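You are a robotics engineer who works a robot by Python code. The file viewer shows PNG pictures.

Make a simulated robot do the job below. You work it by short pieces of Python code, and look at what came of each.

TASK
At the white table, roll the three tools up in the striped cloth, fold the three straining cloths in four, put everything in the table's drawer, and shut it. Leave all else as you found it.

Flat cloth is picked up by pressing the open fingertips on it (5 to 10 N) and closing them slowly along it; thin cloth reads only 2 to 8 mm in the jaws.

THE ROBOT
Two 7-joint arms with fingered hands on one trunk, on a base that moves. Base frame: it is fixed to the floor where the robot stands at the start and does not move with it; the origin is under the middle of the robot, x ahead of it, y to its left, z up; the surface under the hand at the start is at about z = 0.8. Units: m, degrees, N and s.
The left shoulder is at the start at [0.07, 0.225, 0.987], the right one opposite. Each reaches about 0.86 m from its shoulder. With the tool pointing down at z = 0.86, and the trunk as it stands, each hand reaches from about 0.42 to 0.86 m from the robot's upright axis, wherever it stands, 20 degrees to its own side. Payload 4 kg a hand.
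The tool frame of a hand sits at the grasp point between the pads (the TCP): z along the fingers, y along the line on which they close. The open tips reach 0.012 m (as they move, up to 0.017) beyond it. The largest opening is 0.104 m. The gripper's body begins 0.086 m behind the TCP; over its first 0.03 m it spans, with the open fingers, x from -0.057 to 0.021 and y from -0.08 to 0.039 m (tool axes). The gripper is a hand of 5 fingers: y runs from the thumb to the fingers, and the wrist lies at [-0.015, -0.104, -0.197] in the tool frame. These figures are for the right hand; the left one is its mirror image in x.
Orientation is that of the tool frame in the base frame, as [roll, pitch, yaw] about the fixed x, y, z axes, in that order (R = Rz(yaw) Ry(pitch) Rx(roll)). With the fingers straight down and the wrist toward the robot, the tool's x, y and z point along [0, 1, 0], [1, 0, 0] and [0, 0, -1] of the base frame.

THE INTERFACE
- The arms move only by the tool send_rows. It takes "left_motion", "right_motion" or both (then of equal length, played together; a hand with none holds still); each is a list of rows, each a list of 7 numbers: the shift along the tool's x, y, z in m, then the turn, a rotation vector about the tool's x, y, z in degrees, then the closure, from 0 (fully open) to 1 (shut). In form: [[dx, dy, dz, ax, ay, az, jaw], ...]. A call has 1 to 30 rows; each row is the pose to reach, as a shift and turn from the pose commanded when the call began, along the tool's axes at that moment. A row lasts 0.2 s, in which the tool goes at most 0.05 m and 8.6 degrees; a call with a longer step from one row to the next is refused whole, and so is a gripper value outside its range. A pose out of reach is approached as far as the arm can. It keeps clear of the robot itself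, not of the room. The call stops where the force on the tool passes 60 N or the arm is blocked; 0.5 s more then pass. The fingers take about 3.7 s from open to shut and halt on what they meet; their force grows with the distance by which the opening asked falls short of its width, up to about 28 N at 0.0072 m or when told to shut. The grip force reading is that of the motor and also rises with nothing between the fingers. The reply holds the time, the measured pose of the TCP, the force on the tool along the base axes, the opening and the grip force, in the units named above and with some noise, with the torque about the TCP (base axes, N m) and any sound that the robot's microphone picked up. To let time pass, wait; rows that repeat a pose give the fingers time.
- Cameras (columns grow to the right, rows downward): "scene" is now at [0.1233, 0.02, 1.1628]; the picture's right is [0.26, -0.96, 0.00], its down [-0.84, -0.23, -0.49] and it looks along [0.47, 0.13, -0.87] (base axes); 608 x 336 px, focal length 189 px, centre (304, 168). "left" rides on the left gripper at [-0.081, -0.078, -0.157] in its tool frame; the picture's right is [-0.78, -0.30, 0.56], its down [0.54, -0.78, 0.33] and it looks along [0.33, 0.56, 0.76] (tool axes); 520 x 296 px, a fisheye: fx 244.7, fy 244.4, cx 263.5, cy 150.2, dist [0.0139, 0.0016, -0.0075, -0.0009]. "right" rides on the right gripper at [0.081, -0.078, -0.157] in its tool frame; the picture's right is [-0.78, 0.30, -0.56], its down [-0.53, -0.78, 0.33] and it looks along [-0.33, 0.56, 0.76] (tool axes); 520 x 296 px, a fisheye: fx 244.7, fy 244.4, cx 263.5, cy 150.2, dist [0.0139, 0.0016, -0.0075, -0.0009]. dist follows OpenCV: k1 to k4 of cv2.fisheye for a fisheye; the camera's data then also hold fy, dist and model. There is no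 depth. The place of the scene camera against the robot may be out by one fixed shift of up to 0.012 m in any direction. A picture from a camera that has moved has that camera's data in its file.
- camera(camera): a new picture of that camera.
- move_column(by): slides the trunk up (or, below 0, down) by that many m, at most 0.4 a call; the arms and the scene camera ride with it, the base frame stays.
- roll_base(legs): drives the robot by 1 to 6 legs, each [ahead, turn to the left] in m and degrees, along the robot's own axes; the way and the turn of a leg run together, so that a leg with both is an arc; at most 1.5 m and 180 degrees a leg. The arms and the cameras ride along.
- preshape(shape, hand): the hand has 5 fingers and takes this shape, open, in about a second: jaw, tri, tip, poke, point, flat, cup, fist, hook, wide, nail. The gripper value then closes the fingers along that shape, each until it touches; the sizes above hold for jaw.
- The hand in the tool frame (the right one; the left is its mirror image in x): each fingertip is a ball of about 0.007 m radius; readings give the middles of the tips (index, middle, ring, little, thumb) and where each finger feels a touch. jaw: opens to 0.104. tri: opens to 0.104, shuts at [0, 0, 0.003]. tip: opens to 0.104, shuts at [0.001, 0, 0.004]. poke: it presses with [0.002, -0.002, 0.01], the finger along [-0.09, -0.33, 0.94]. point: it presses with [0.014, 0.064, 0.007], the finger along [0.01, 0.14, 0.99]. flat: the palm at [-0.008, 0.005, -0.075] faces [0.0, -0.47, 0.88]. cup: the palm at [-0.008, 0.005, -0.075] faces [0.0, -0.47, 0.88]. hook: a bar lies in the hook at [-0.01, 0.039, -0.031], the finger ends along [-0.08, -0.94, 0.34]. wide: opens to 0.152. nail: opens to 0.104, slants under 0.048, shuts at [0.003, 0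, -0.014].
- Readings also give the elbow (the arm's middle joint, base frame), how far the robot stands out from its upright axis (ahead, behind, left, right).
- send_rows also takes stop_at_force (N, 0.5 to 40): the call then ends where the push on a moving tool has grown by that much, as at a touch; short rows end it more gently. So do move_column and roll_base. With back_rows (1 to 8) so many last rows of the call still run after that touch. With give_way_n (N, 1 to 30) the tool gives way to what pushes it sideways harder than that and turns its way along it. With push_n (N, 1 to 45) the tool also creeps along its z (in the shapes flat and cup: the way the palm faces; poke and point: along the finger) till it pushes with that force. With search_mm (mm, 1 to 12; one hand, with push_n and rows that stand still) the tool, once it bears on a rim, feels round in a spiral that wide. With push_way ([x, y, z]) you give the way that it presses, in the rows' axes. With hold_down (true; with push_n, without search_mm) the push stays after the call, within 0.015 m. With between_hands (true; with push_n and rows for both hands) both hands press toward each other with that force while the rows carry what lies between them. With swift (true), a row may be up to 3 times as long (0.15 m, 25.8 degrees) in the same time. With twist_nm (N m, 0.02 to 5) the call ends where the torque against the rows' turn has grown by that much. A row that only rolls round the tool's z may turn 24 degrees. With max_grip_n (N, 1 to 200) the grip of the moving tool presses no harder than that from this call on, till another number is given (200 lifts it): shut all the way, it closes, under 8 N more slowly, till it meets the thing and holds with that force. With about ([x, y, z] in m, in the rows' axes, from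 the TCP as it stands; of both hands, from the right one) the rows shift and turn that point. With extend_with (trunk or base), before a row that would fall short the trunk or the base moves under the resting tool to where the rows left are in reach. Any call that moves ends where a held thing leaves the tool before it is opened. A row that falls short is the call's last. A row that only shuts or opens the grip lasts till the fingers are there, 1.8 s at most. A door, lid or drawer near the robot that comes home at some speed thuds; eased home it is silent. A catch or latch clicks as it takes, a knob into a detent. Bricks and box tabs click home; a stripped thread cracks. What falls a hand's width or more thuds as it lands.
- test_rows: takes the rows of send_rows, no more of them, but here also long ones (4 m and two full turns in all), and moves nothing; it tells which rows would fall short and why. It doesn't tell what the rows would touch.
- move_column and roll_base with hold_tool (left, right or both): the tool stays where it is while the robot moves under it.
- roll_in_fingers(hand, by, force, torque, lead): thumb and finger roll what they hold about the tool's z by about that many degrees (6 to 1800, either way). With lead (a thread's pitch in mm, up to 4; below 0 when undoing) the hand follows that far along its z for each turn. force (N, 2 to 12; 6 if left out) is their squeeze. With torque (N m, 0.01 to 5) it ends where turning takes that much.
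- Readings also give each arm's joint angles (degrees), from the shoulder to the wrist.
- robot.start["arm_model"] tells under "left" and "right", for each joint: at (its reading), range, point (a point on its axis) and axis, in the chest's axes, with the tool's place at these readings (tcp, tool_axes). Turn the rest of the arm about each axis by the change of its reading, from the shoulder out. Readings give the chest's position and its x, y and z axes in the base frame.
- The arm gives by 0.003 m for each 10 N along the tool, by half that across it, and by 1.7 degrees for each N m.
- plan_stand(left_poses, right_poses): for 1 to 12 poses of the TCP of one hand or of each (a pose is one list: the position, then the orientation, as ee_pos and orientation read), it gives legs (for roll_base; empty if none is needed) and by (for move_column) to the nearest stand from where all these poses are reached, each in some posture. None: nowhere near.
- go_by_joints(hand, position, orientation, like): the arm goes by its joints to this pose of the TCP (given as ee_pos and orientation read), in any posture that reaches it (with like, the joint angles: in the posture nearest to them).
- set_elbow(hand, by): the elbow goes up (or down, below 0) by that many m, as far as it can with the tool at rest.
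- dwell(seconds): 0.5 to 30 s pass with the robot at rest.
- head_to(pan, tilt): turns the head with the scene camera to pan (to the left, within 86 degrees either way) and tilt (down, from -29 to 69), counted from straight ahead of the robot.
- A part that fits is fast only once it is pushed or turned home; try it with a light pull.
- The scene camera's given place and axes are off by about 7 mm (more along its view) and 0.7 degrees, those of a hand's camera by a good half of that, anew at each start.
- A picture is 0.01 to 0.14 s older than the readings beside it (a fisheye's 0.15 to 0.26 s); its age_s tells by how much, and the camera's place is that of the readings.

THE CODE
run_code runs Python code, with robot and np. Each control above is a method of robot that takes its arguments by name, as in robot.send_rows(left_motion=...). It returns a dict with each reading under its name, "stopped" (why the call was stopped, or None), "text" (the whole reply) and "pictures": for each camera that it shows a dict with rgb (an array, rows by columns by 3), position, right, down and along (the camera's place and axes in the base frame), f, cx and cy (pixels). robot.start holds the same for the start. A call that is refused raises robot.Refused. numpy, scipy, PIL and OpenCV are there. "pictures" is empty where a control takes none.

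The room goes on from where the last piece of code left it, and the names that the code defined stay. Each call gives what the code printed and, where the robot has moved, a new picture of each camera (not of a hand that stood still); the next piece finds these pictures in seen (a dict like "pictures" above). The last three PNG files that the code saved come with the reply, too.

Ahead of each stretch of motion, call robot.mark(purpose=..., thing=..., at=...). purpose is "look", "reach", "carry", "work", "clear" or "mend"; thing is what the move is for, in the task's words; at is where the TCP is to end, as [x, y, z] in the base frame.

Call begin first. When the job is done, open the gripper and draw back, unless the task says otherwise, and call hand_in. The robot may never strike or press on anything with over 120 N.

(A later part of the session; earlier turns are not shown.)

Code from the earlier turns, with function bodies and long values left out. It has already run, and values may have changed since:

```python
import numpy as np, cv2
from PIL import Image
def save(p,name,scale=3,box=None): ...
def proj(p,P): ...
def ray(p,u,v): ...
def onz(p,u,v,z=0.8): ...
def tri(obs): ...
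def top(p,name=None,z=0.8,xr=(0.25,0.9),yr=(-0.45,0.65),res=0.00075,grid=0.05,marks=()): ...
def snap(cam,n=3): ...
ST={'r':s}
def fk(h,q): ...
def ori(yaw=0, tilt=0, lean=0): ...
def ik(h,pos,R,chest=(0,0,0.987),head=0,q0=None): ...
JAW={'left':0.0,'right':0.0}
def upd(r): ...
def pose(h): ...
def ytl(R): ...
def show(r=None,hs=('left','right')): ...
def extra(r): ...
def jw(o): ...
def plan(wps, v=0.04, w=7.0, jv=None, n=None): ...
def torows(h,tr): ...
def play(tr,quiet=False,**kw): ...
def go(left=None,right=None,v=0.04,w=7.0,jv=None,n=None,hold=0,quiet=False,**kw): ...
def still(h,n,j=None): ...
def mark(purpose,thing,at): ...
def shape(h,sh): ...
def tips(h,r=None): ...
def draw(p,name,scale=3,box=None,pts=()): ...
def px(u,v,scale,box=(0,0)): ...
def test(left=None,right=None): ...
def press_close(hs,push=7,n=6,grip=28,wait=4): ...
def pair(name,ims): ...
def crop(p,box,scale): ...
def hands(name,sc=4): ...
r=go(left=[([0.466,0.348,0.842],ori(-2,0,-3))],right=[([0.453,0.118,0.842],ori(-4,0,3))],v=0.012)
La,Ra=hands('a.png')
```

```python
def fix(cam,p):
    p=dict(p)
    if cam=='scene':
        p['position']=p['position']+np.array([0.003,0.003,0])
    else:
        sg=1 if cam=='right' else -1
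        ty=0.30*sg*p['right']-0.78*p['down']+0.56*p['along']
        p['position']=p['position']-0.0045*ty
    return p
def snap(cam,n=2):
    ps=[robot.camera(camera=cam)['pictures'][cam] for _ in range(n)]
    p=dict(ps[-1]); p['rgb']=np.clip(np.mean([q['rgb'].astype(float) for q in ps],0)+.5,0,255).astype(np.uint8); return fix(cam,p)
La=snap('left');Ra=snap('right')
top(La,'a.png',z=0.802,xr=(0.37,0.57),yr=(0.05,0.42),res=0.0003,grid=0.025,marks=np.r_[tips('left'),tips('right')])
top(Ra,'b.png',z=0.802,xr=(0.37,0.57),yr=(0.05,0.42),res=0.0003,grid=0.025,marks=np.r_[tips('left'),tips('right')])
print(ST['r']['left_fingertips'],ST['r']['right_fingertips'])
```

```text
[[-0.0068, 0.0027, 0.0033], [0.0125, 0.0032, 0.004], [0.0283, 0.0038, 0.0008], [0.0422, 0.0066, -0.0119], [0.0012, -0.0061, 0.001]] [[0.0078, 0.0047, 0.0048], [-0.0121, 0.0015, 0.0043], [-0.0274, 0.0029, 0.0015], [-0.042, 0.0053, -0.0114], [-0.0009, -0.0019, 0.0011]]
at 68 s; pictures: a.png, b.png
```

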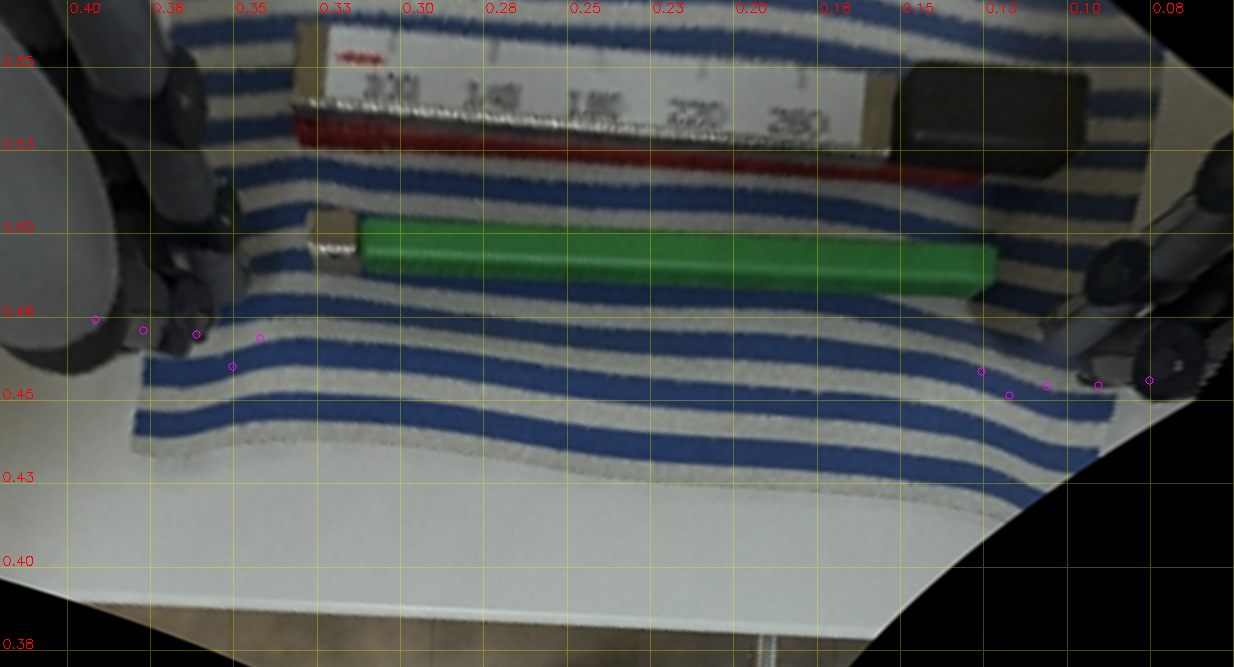

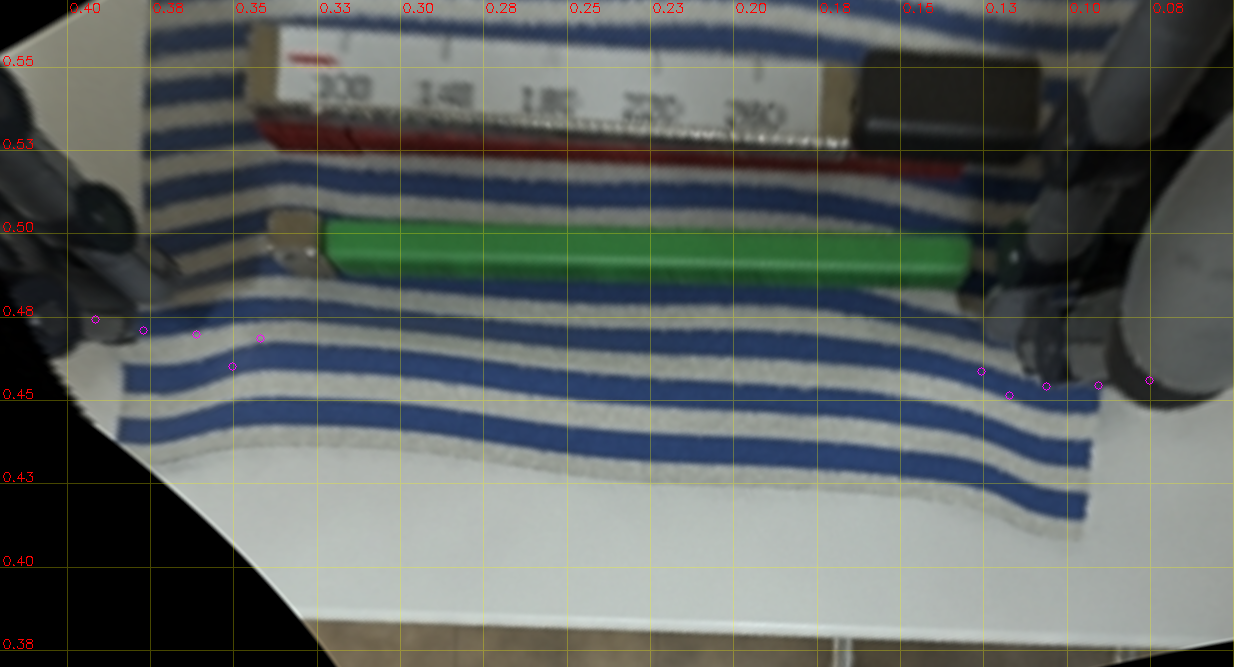

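```python
test(left=[([0.446,0.344,0.83],ori(-88)),([0.446,0.319,0.812],ori(-88)),([0.50,0.319,0.87],ori(-90)),([0.56,0.319,0.83],ori(-92))],
     right=[([0.429,0.133,0.83],ori(80)),([0.434,0.158,0.812],ori(80)),([0.49,0.158,0.87],ori(85)),([0.55,0.158,0.83],ori(87))])
for h,p,y in (('left',[0.446,0.344,0.83],-88),('right',[0.429,0.133,0.83],80),('right',[0.55,0.158,0.83],87),('left',[0.56,0.319,0.83],-92)):
    q=None
    for f in np.linspace(0.1,1,6): q,e,a,pts=ik(h,pose(h)[0]*(1-f)+f*np.array(p),ori(y*f),q0=q)
    print(h,q.round(0),round(e,1),round(a,1),pts[3],pts[5])
```

```text
right hand would fall short: row 3, 4 (row 3: joint 7 at its end (1 is at the shoulder); short by 0.071 m and 5.0 degrees; another posture of the arm reaches the last pose; with extend_with the robot looks for a place from which the rows are in reach)
left [ 46.  67. -26.  98. 111. -97. -59.] 0.0 0.0 [0.182 0.524 0.904] [0.457 0.449 1.027]
right [  92.   13.  -85.  101.  -93.   59. -171.] 0.0 0.0 [ 0.396 -0.28   0.998] [0.426 0.028 1.027]
right [ 104.    7. -103.   86.  -90.   40. -171.] 18.7 17.6 [ 0.391 -0.244  1.063] [0.482 0.049 1.014]
left [  65.   45.  -35.   70.   97. -106.  -69.] 0.0 0.0 [0.296 0.45  0.901] [0.579 0.423 1.027]
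at 68 s; pictures: scene
```

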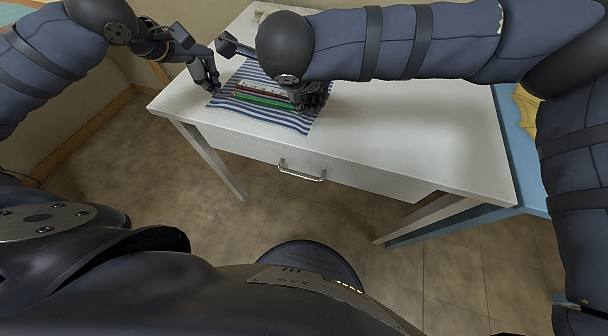

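```python
mark('reach','striped cloth',[0.446,0.344,0.813])
shape('left','tip')
r=go(left=[([0.455,0.36,0.855],ori(-40,0,0),jw(0.07)),([0.446,0.343,0.83],ori(-86,0,0),jw(0.052))],
     right=[([0.48,0.0,0.90],ori(0),jw(0.03)),([0.50,-0.12,0.95],ori(0),jw(0.052))])
print(r['left_fingertips']); print(tips('left'))
La=snap('left')
top(La,'a.png',z=0.802,xr=(0.37,0.57),yr=(0.2,0.45),res=0.0003,grid=0.025,marks=tips('left')[[0,4]])
```

```text
t 72.4 stopped None
  left [0.4462, 0.3426, 0.8298] ytl [-85.9  -0.4  -0.1] F [1.6, 2.0, 0.5] open 0.0518 grip 0.2 q [45, 67, -25, 99, 110, -96, -57]
  right [0.4999, -0.1203, 0.9495] ytl [ 0.1 -0.2  0.2] F [1.3, 0.9, -0.4] open 0.0508 grip 0.0 q [110, 41, -82, 116, -104, 92, -106]
   > left joints allow a turn about the tool's z of: [120.0, -130.0]
   > right joints allow a turn about the tool's z of: [310.0, -50.0]
[[0.0003, 0.0334, 0.0039], [0.0092, -0.0044, -0.0469], [0.0245, -0.0071, -0.0552], [0.0361, -0.008, -0.062], [0.0, -0.0334, 0.0028]]
[[0.449 0.309 0.826]
 [0.455 0.348 0.877]
 [0.47  0.352 0.885]
 [0.482 0.354 0.892]
 [0.444 0.376 0.827]]
at 72 s; pictures: scene, right, left, a.png
```

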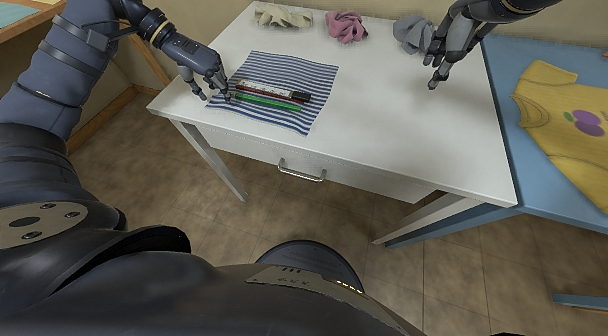

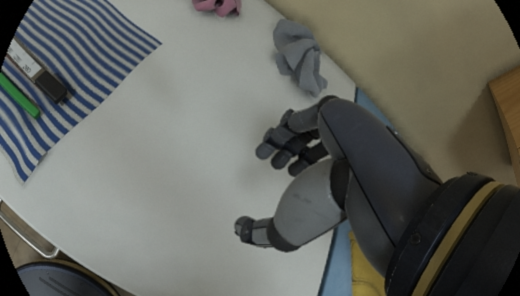

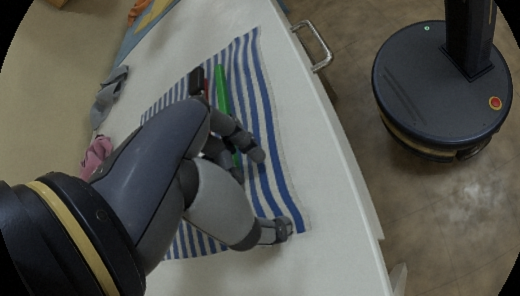

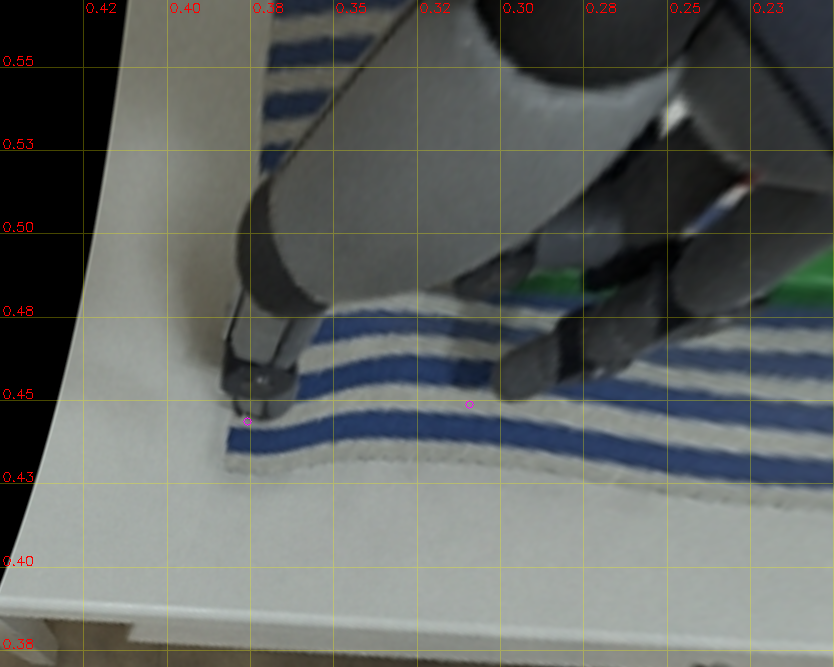

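```python
def pinch(hs,o0,bias=1.0,push=8,step=0.004,wait=7,grip=200,oend=0.0):
    # bias=+1: the fingers stay, the thumb travels; -1: the thumb stays
    n=int(np.ceil((o0-oend)/step)); os_=np.linspace(o0,oend,n+1)[1:]
    rows=[[0,0,0,0,0,0,jw(o0)]]*wait+[[0,bias*(o0-o)/2,0,0,0,0,jw(o)] for o in os_]
    rows+= [rows[-1][:6]+[jw(oend)]]*2
    r=upd(robot.send_rows(**{h+'_motion':rows for h in hs},push_n=push,max_grip_n=grip))
    for h in hs: JAW[h]=jw(oend)
    show(r,hs); extra(r)
    for h in hs: print(h,r[h+'_fingertips'],r.get(h+'_mean force'))
    return r
r=go(left=[([0.446,0.3415,0.816],ori(-86,-1,0))],v=0.012)
r=pinch(['left'],0.052,grip=12)
La=snap('left',1); Sa=snap('scene')
pair('a.png',[crop(La,(180,100,380,290),4),crop(Sa,(170,40,322,135),8)])
```

```text
t 73.2 stopped None
  left [0.4459, 0.3416, 0.8159] ytl [-85.9  -0.8  -0.1] F [1.0, 0.4, 0.4] open 0.0518 grip 0.0 q [42, 68, -24, 99, 110, -94, -58]
   > left joints allow a turn about the tool's z of: [130.0, -130.0]
t 78.0 stopped None
  left [0.4477, 0.3167, 0.8107] ytl [-86.2  -0.8   0.4] F [-0.1, 4.8, 8.9] open 0.0092 grip 12.0 q [43, 65, -25, 102, 108, -92, -56]
   > left_touch: [-, -, -, -, [-0.0041, -0.0088, 0.011]]
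   > left joints allow a turn about the tool's z of: [130.0, -200.0]
left [[-0.0024, 0.0081, 0.0025], [0.0084, -0.0019, -0.0582], [0.0246, -0.0054, -0.0649], [0.0376, -0.0051, -0.0701], [-0.0002, -0.0054, 0.0012]] [-0.21, 4.97, 8.71]
at 78 s; pictures: scene, left
```

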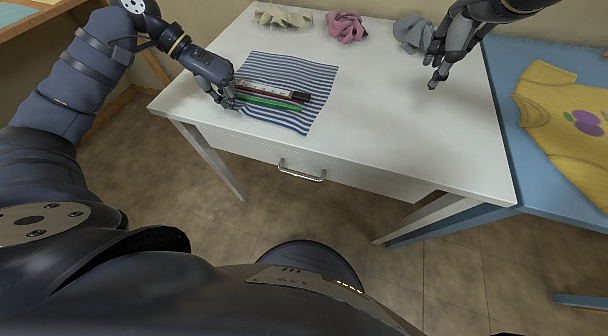

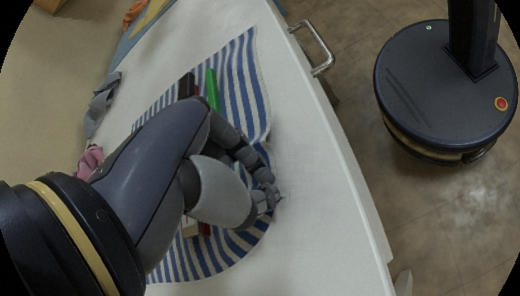

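View /workdir/runs/start0/a.png

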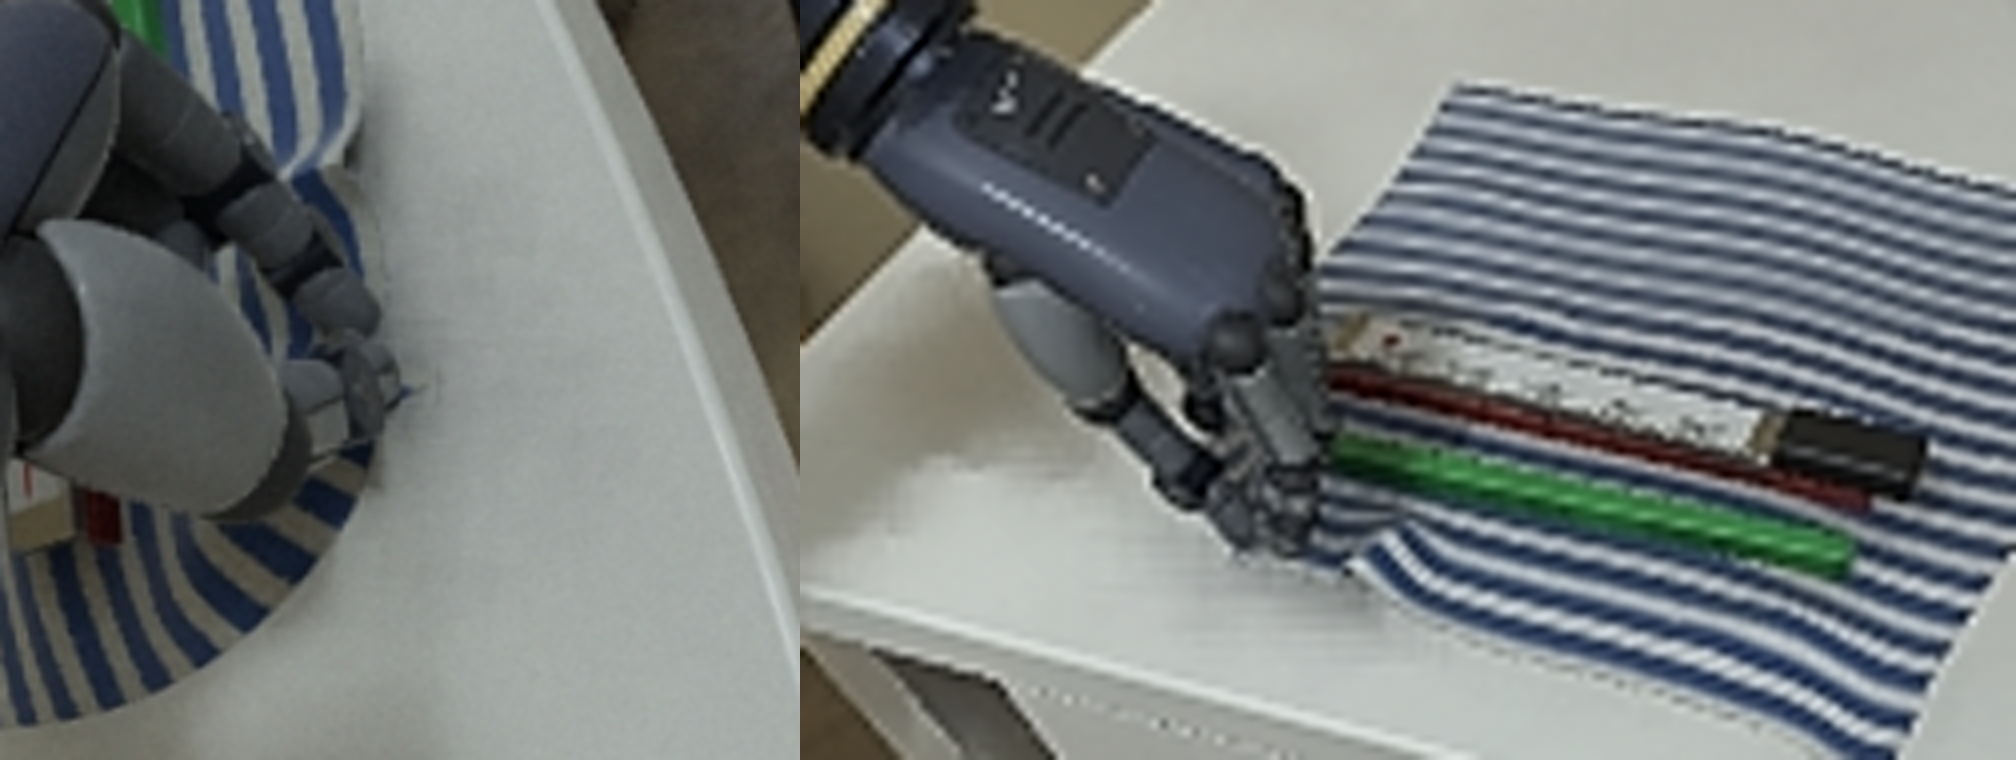

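```python
mark('mend','striped cloth',[0.446,0.3415,0.813])
os_=np.linspace(0.004,0.052,11)[1:]
rows=[[0,-(o-0.004)/2*1.0,0,0,0,0,jw(o)] for o in os_]; rows+=[rows[-1]]
r=upd(robot.send_rows(left_motion=rows,push_n=4,max_grip_n=200)); JAW['left']=jw(0.052); show(r,['left']); extra(r); print(r['left_fingertips'])
La=snap('left',1); Sa=snap('scene')
pair('a.png',[crop(La,(180,100,380,290),4),crop(Sa,(170,40,322,135),8)[:,:900]])
```

```text
t 80.7 stopped None
  left [0.4464, 0.3389, 0.8118] ytl [-86.3  -0.8   0.3] F [1.3, -3.4, 5.0] open 0.0535 grip 0.1 q [42, 67, -24, 100, 110, -94, -59]
   > left_touch: [-, -, -, -, [-0.0039, -0.039, 0.0121]]
   > left joints allow a turn about the tool's z of: [130.0, -130.0]
[[-0.0003, 0.0332, 0.004], [0.0098, -0.0037, -0.0477], [0.025, -0.0069, -0.0548], [0.0361, -0.0081, -0.062], [0.0003, -0.0348, 0.0031]]
at 81 s; pictures: scene, left, a.png
```

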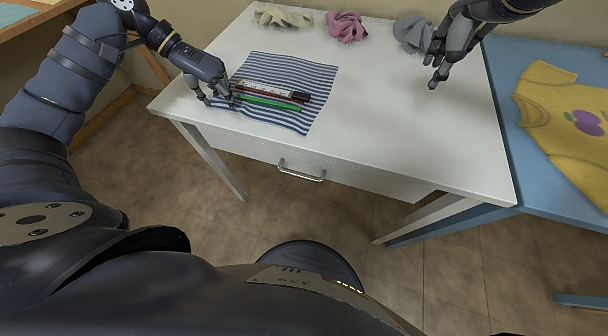

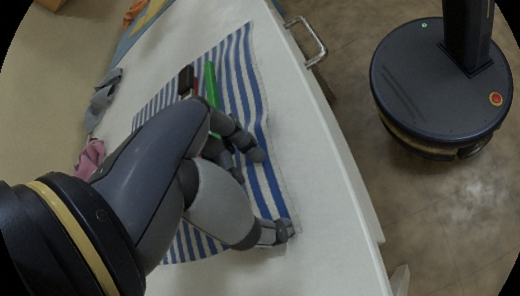

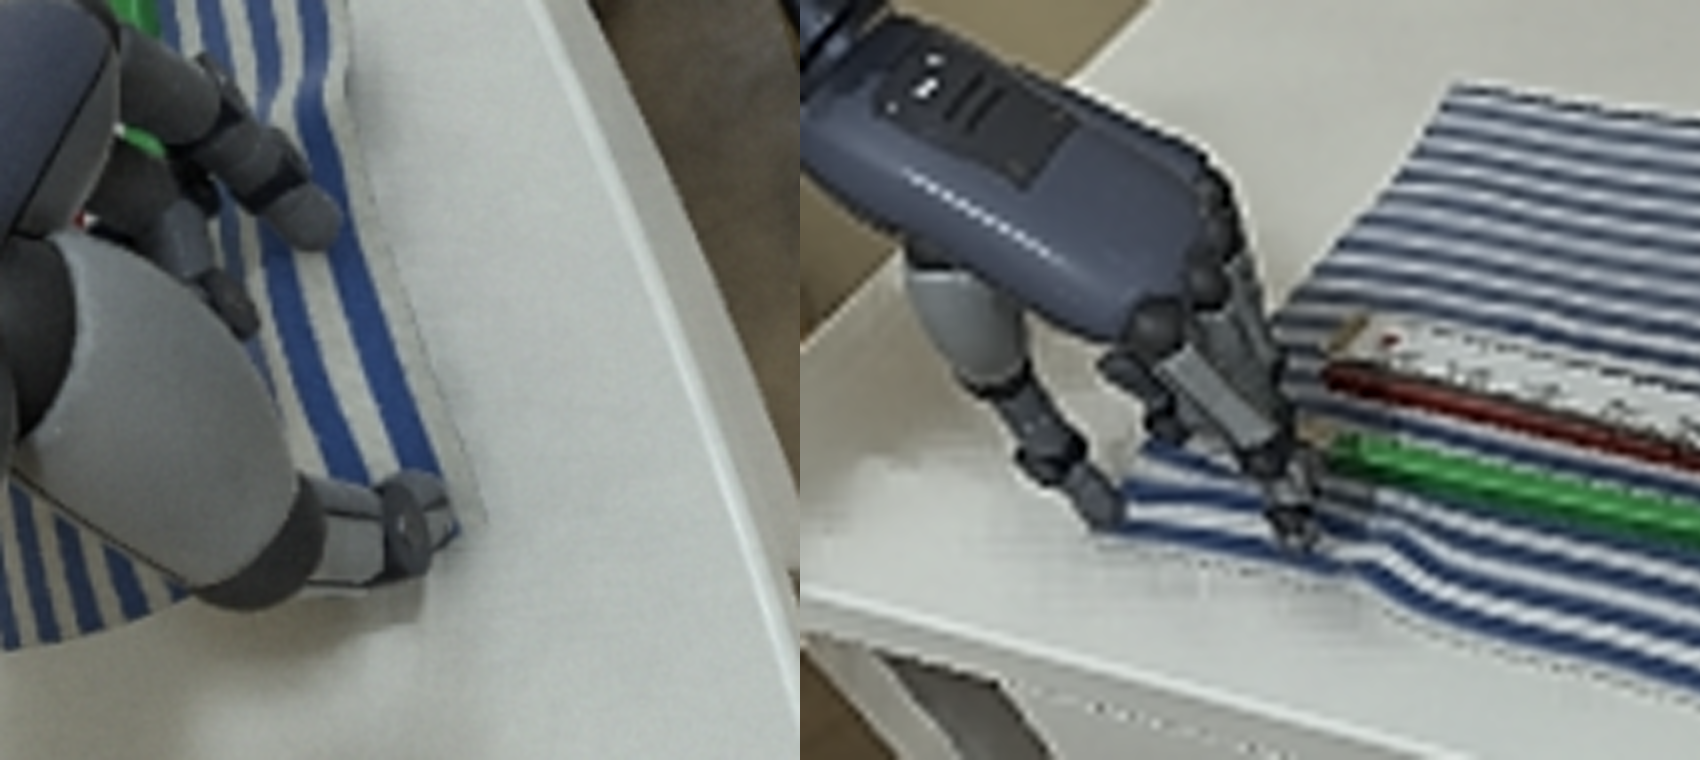

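```python
r=go(left=[([0.446,0.338,0.8175],ori(-86,0,0)),([0.445,0.333,0.8165],ori(-86,1.3,0))],n=3,quiet=True)
mark('work','striped cloth',[0.445,0.333,0.812])
r=pinch(['left'],0.052,bias=0,push=10,wait=6,oend=0.028)
La=snap('left',1); Sa=snap('scene')
pair('a.png',[crop(La,(180,100,380,290),4),crop(Sa,(170,40,322,135),8)[:,:900]])
```

```text
t 87.7 stopped None
  left [0.4443, 0.3332, 0.8103] ytl [-85.7   1.2   0.1] F [0.7, 0.4, 11.2] open 0.0145 grip 1.3 q [42, 67, -25, 101, 108, -94, -56]
   > left_touch: [[-0.004, 0.0087, 0.0102], -, -, -, [-0.004, -0.0129, 0.0105]]
   > left joints allow a turn about the tool's z of: [130.0, -130.0]
left [[-0.0001, 0.0083, 0.0018], [0.0087, -0.0046, -0.0505], [0.026, -0.0074, -0.0587], [0.0359, -0.0076, -0.0647], [-0.0001, -0.0097, 0.0001]] [0.6, 1.13, 8.31]
at 88 s; pictures: scene, left, a.png
```

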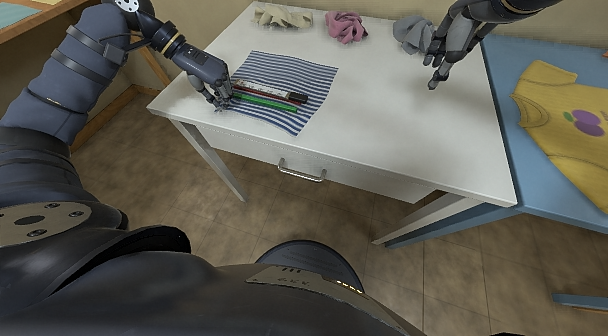

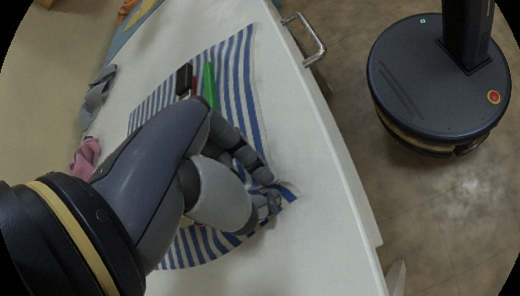

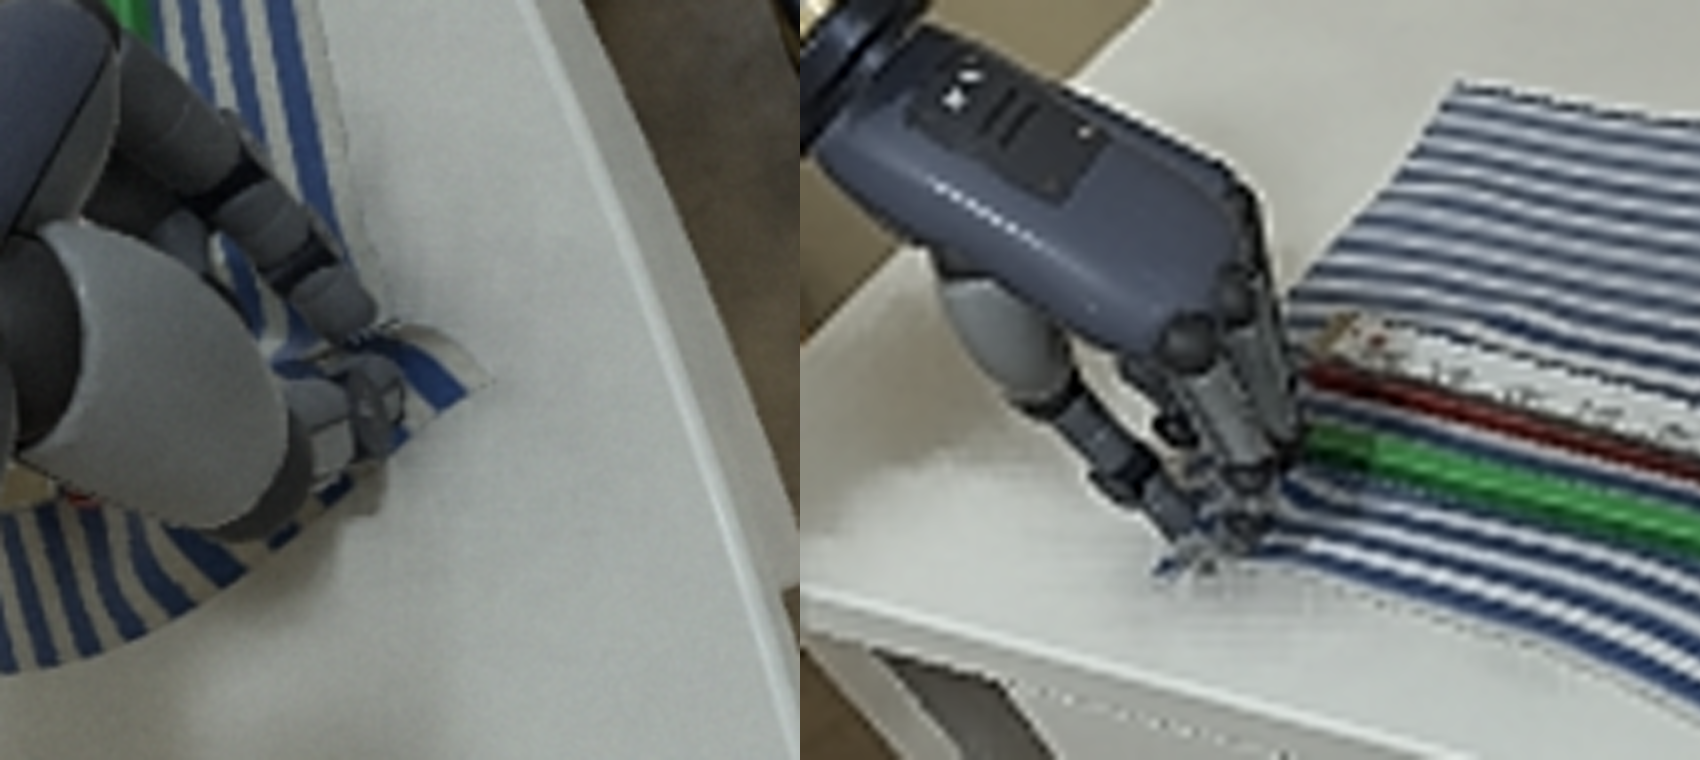

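```python
r=upd(robot.send_rows(left_motion=still('left',2,1.0),max_grip_n=12)); show(r,['left']); extra(r); print(r['left_fingertips'])
La1=snap('left',1)
p,R=pose('left')
r=go(left=[(p+[0,0,0.022],None)],v=0.008); print(r['left_fingertips'])
La=snap('left',1); Sa=snap('scene')
pair('a.png',[crop(La1,(200,120,350,270),4),crop(La,(200,120,350,270),4),crop(Sa,(185,55,260,130),8)])
```

```text
t 88.9 stopped None
  left [0.4444, 0.3327, 0.81] ytl [-85.8   1.2   0.1] F [0.4, -0.5, 11.9] open 0.0132 grip 11.8 q [42, 67, -25, 101, 108, -94, -56]
   > left_touch: [[-0.0054, 0.007, 0.0106], -, -, -, [-0.0033, -0.0099, 0.0104]]
   > left joints allow a turn about the tool's z of: [130.0, -130.0]
[[-0.0022, 0.007, 0.0021], [0.0098, -0.0027, -0.0572], [0.0249, -0.0061, -0.0637], [0.0355, -0.0068, -0.0691], [0.0003, -0.0081, 0.0008]]
t 90.1 stopped None
  left [0.4451, 0.3336, 0.8272] ytl [-85.8   1.3  -0.1] F [2.1, 0.8, -1.0] open 0.0122 grip 12.2 q [45, 66, -25, 101, 108, -96, -55]
   > left joints allow a turn about the tool's z of: [130.0, -130.0]
[[-0.0022, 0.007, 0.0021], [0.0093, -0.0017, -0.0593], [0.0253, -0.0037, -0.0645], [0.0374, -0.0057, -0.0704], [0.0003, -0.0081, 0.0008]]
at 90 s; pictures: scene, left, a.png
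```

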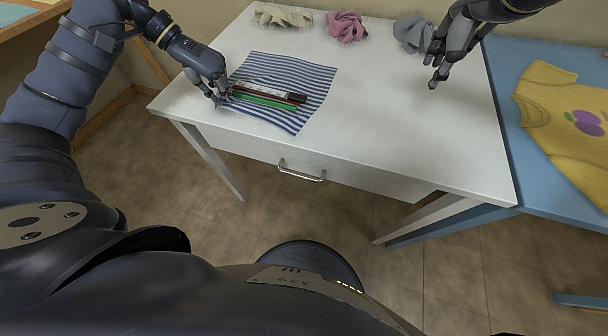

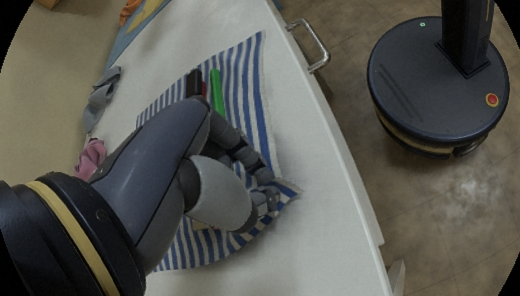

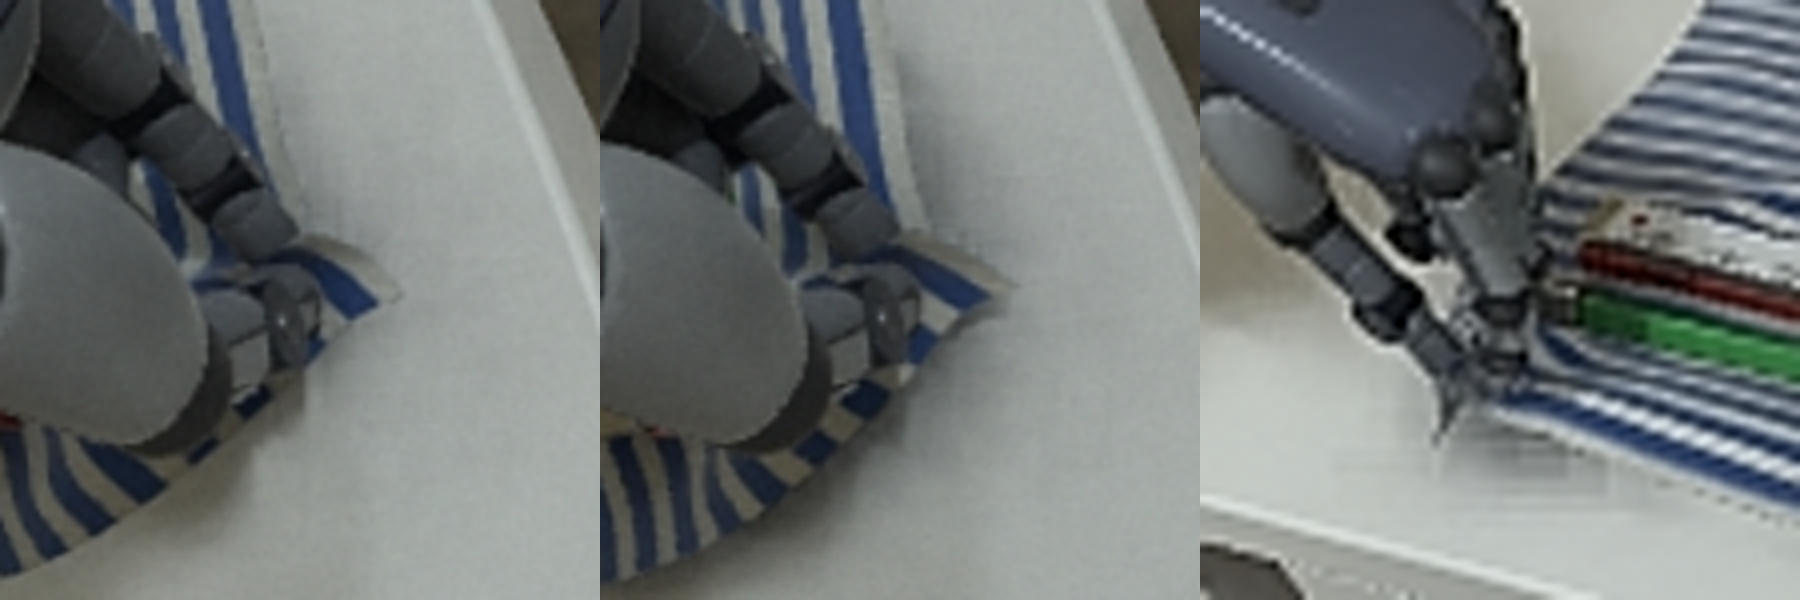

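```python
q,e,a,pts=ik('right',[0.46,0.0,0.95],ori(40),q0=[75,30,-50,110,70,-97,20]); print(q.round(0),e,a,pts[3])
mark('reach','striped cloth',[0.43,0.135,0.813])
shape('right','tip')
try:
    r=upd(robot.go_by_joints(hand='right',position=[0.46,0.0,0.95],orientation=list(ori(40).as_euler('xyz',degrees=True)),like=[float(x) for x in q])); show(r); extra(r)
except robot.Refused as e_: print('refused',e_)
```

```text
[  82.   20.  -49.  113.   69. -102.   40.] 0.000531912725512039 0.00030087774863836106 [ 0.384 -0.322  0.954]
t 96.2 stopped None
  left [0.4449, 0.3338, 0.8271] ytl [-85.8   1.3  -0.1] F [0.8, 0.6, 1.6] open 0.0122 grip 12.3 q [45, 66, -25, 101, 108, -96, -55]
  right [0.4599, -0.0005, 0.9498] ytl [40.   0.  -0.2] F [2.5, 0.6, 0.8] open 0.1 grip 0.1 q [87, 24, -56, 113, 73, -95, 43]
at 96 s; pictures: scene, right
```

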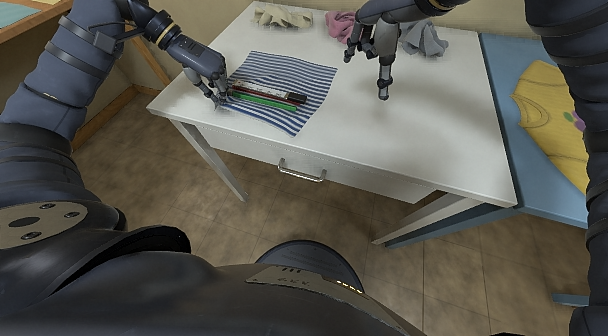

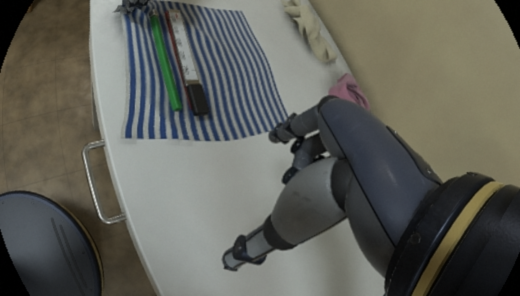

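```python
Ra=snap('right');Sa=snap('scene',3)
a=top(Ra,'a.png',z=0.802,xr=(0.37,0.77),yr=(0.03,0.43),res=0.0005,grid=0.025)
b=top(Sa,'b.png',z=0.802,xr=(0.37,0.77),yr=(0.03,0.43),res=0.0005,grid=0.025)
def side(name,*files):
    ims=[np.array(Image.open(f)) for f in files]; H=max(i.shape[0] for i in ims)
    Image.fromarray(np.hstack([np.pad(i,((0,H-i.shape[0]),(0,0),(0,0))) for i in ims])).save(name)
    import os
    for f in files:
        if f!=name: os.remove(f)
side('a.png','a.png','b.png')
```

```text
at 96 s; pictures: a.png
```

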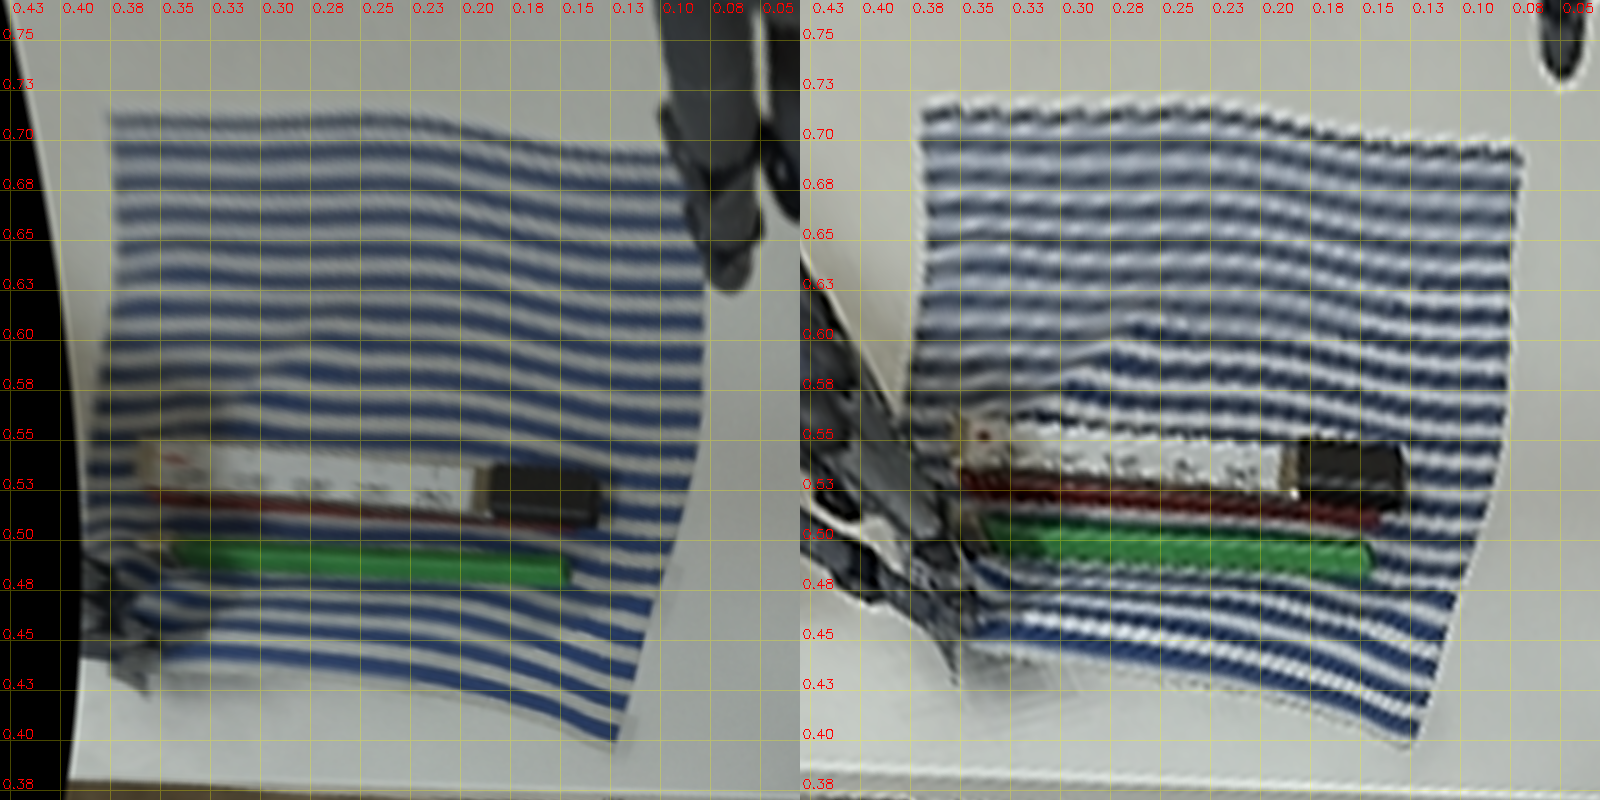

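```python
mark('reach','striped cloth',[0.4225,0.162,0.812])
r=go(right=[([0.43,0.13,0.865],ori(66,1.3),jw(0.06)),([0.4225,0.162,0.826],ori(73,1.3),jw(0.05))],left=[([0.446,0.325,0.827],None),([0.447,0.315,0.826],None)],n=11)
Ra=snap('right')
top(Ra,'a.png',z=0.802,xr=(0.37,0.57),yr=(0.05,0.3),res=0.0003,grid=0.025,marks=tips('right')[[0,4]])
```

```text
t 98.9 stopped None
  left [0.4469, 0.3152, 0.8261] ytl [-85.8   1.3  -0.2] F [1.6, 0.1, 1.6] open 0.0122 grip 11.8 q [46, 64, -26, 103, 107, -96, -52]
  right [0.422, 0.1626, 0.8263] ytl [72.9  1.2  0.2] F [1.6, 0.1, 1.3] open 0.0462 grip 0.0 q [76, 4, -69, 99, 68, -77, 17]
   > left joints allow a turn about the tool's z of: [130.0, -200.0]
   > right joints allow a turn about the tool's z of: [110.0, -100.0]
at 99 s; pictures: scene, right, left, a.png
```

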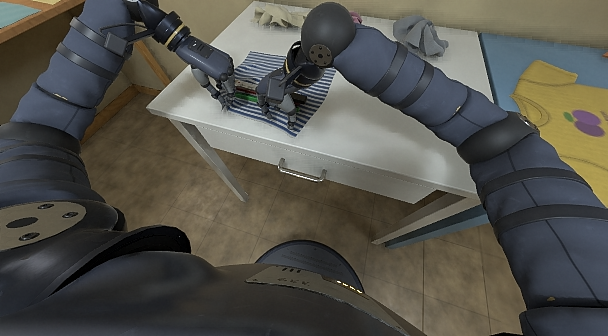

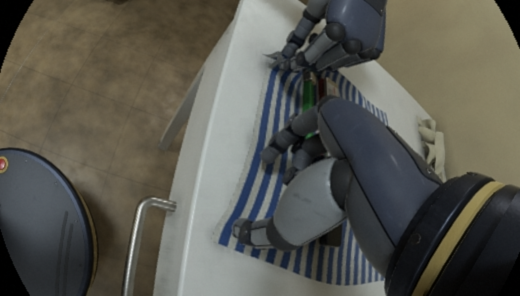

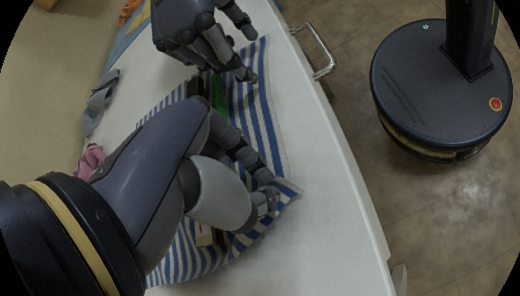

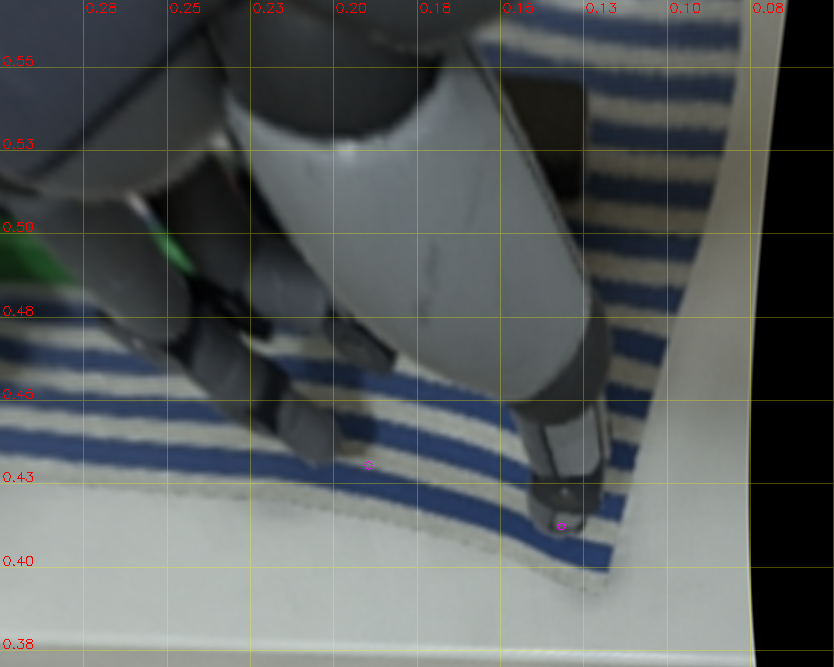

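```python
r=go(right=[([0.4215,0.159,0.8165],ori(73,1.3))],v=0.012,quiet=True)
mark('work','striped cloth',[0.4215,0.159,0.812])
r=pinch(['right'],0.05,bias=0,push=10,wait=6,grip=12)
Ra1=snap('right',1); La=snap('left',1); Sa=snap('scene')
pair('a.png',[crop(Ra1,(180,120,330,270),4),crop(La,(190,0,290,100),6),crop(Sa,(250,70,325,145),8)])
```

```text
t 102.2 stopped stopped in row 8 (right hand): the held thing left the tool; the commanded pose is now the measured one
  right [0.4219, 0.1595, 0.813] ytl [72.8  0.4  0.1] F [0.3, -1.4, 2.7] open 0.0436 grip 0.1 q [74, 5, -70, 101, 66, -76, 17]
   > right_touch: [[0.002, 0.0339, 0.0132], -, -, -, -]
   > right joints allow a turn about the tool's z of: [110.0, -100.0]
   > stopped in row 8 (right hand): the held thing left the tool; the commanded pose is now the measured one
right [[-0.0003, 0.0314, 0.0054], [-0.0097, -0.0038, -0.0464], [-0.0246, -0.0073, -0.0547], [-0.0363, -0.0081, -0.0622], [-0.0002, -0.0337, 0.0025]] [1.15, 0.02, 5.87]
at 102 s; pictures: scene, right, a.png
```

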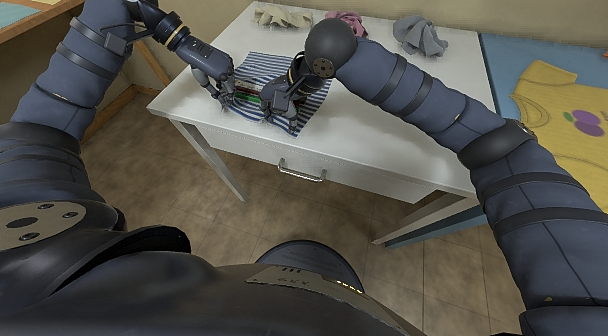

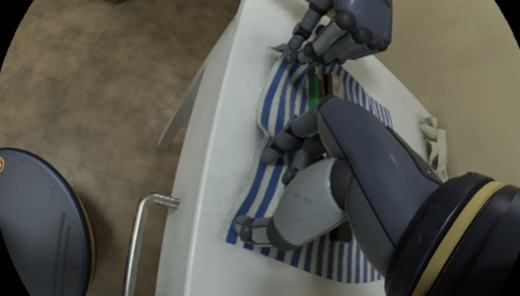

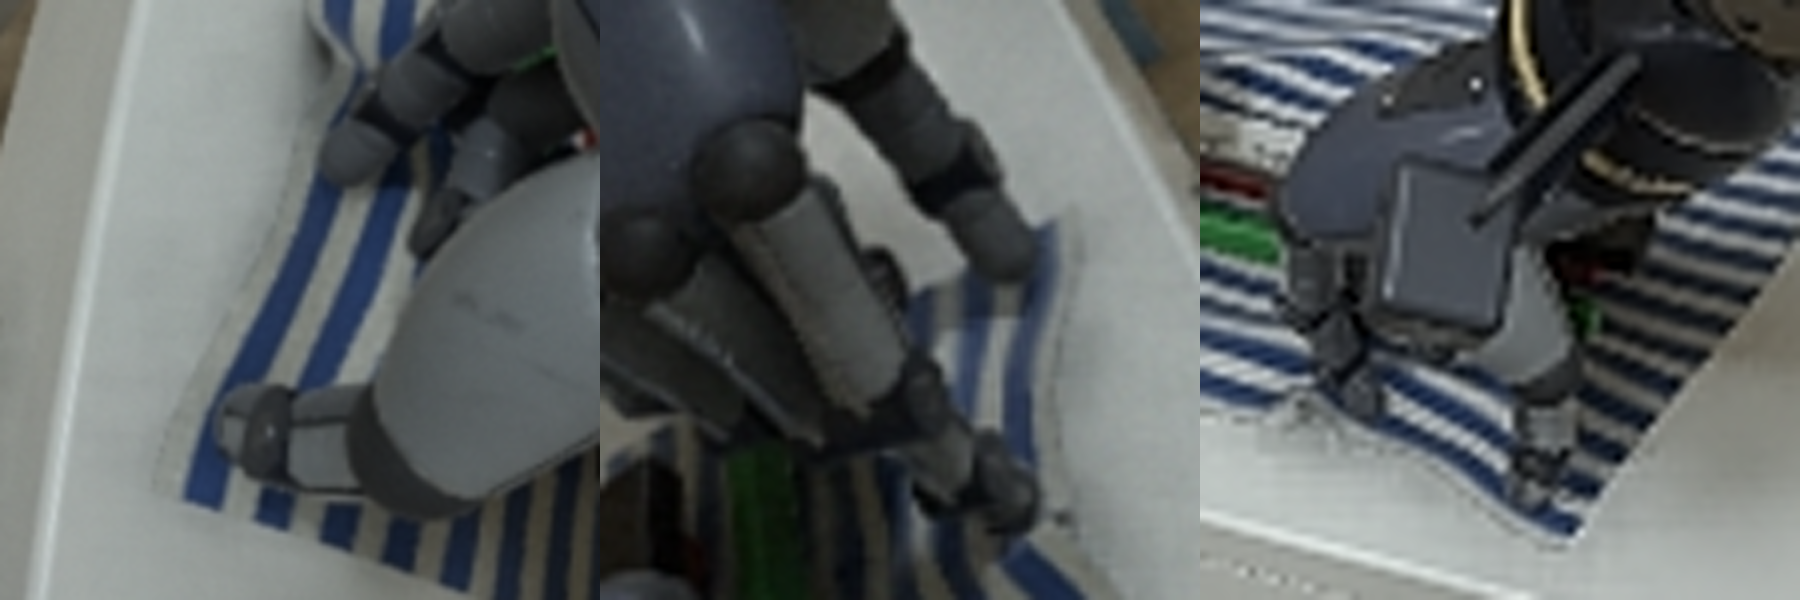

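```python
def pinch1(hs,push=10,wait=6,grip=12,rot=None):
    a={}
    for h in hs:
        rv=[0,0,0] if rot is None else list(np.degrees((pose(h)[1].inv()*rot[h]).as_rotvec()))
        a[h+'_motion']=[[0,0,0,*rv,JAW[h]]]*wait+[[0,0,0,*rv,1.0]]*2
    r=upd(robot.send_rows(**a,push_n=push,max_grip_n=grip))
    for h in hs: JAW[h]=1.0
    show(r,hs); extra(r)
    for h in hs: print(h,r[h+'_fingertips'][0],r[h+'_fingertips'][4],r.get(h+'_mean force'))
    return r
JAW['right']=jw(0.046)
r=pinch1(['right'],wait=5,rot={'right':ori(73,1.0)})
Ra1=snap('right',1); La=snap('left',1); Sa=snap('scene')
pair('a.png',[crop(Ra1,(180,120,330,270),4),crop(La,(190,0,290,100),6),crop(Sa,(250,70,325,145),8)])
```

```text
t 107.2 stopped None
  right [0.4212, 0.1621, 0.8132] ytl [73.   0.5  0. ] F [-0.2, 1.3, 10.4] open 0.0 grip 12.3 q [74, 4, -70, 100, 66, -76, 17]
   > right_touch: [[0.0033, 0.0141, 0.0129], -, -, -, -]
   > right joints allow a turn about the tool's z of: [110.0, -100.0]
right [0.0005, 0.0097, 0.0064] [0.0003, -0.0034, 0.0027] [1.38, 1.82, 10.2]
at 107 s; pictures: scene, right, a.png
```

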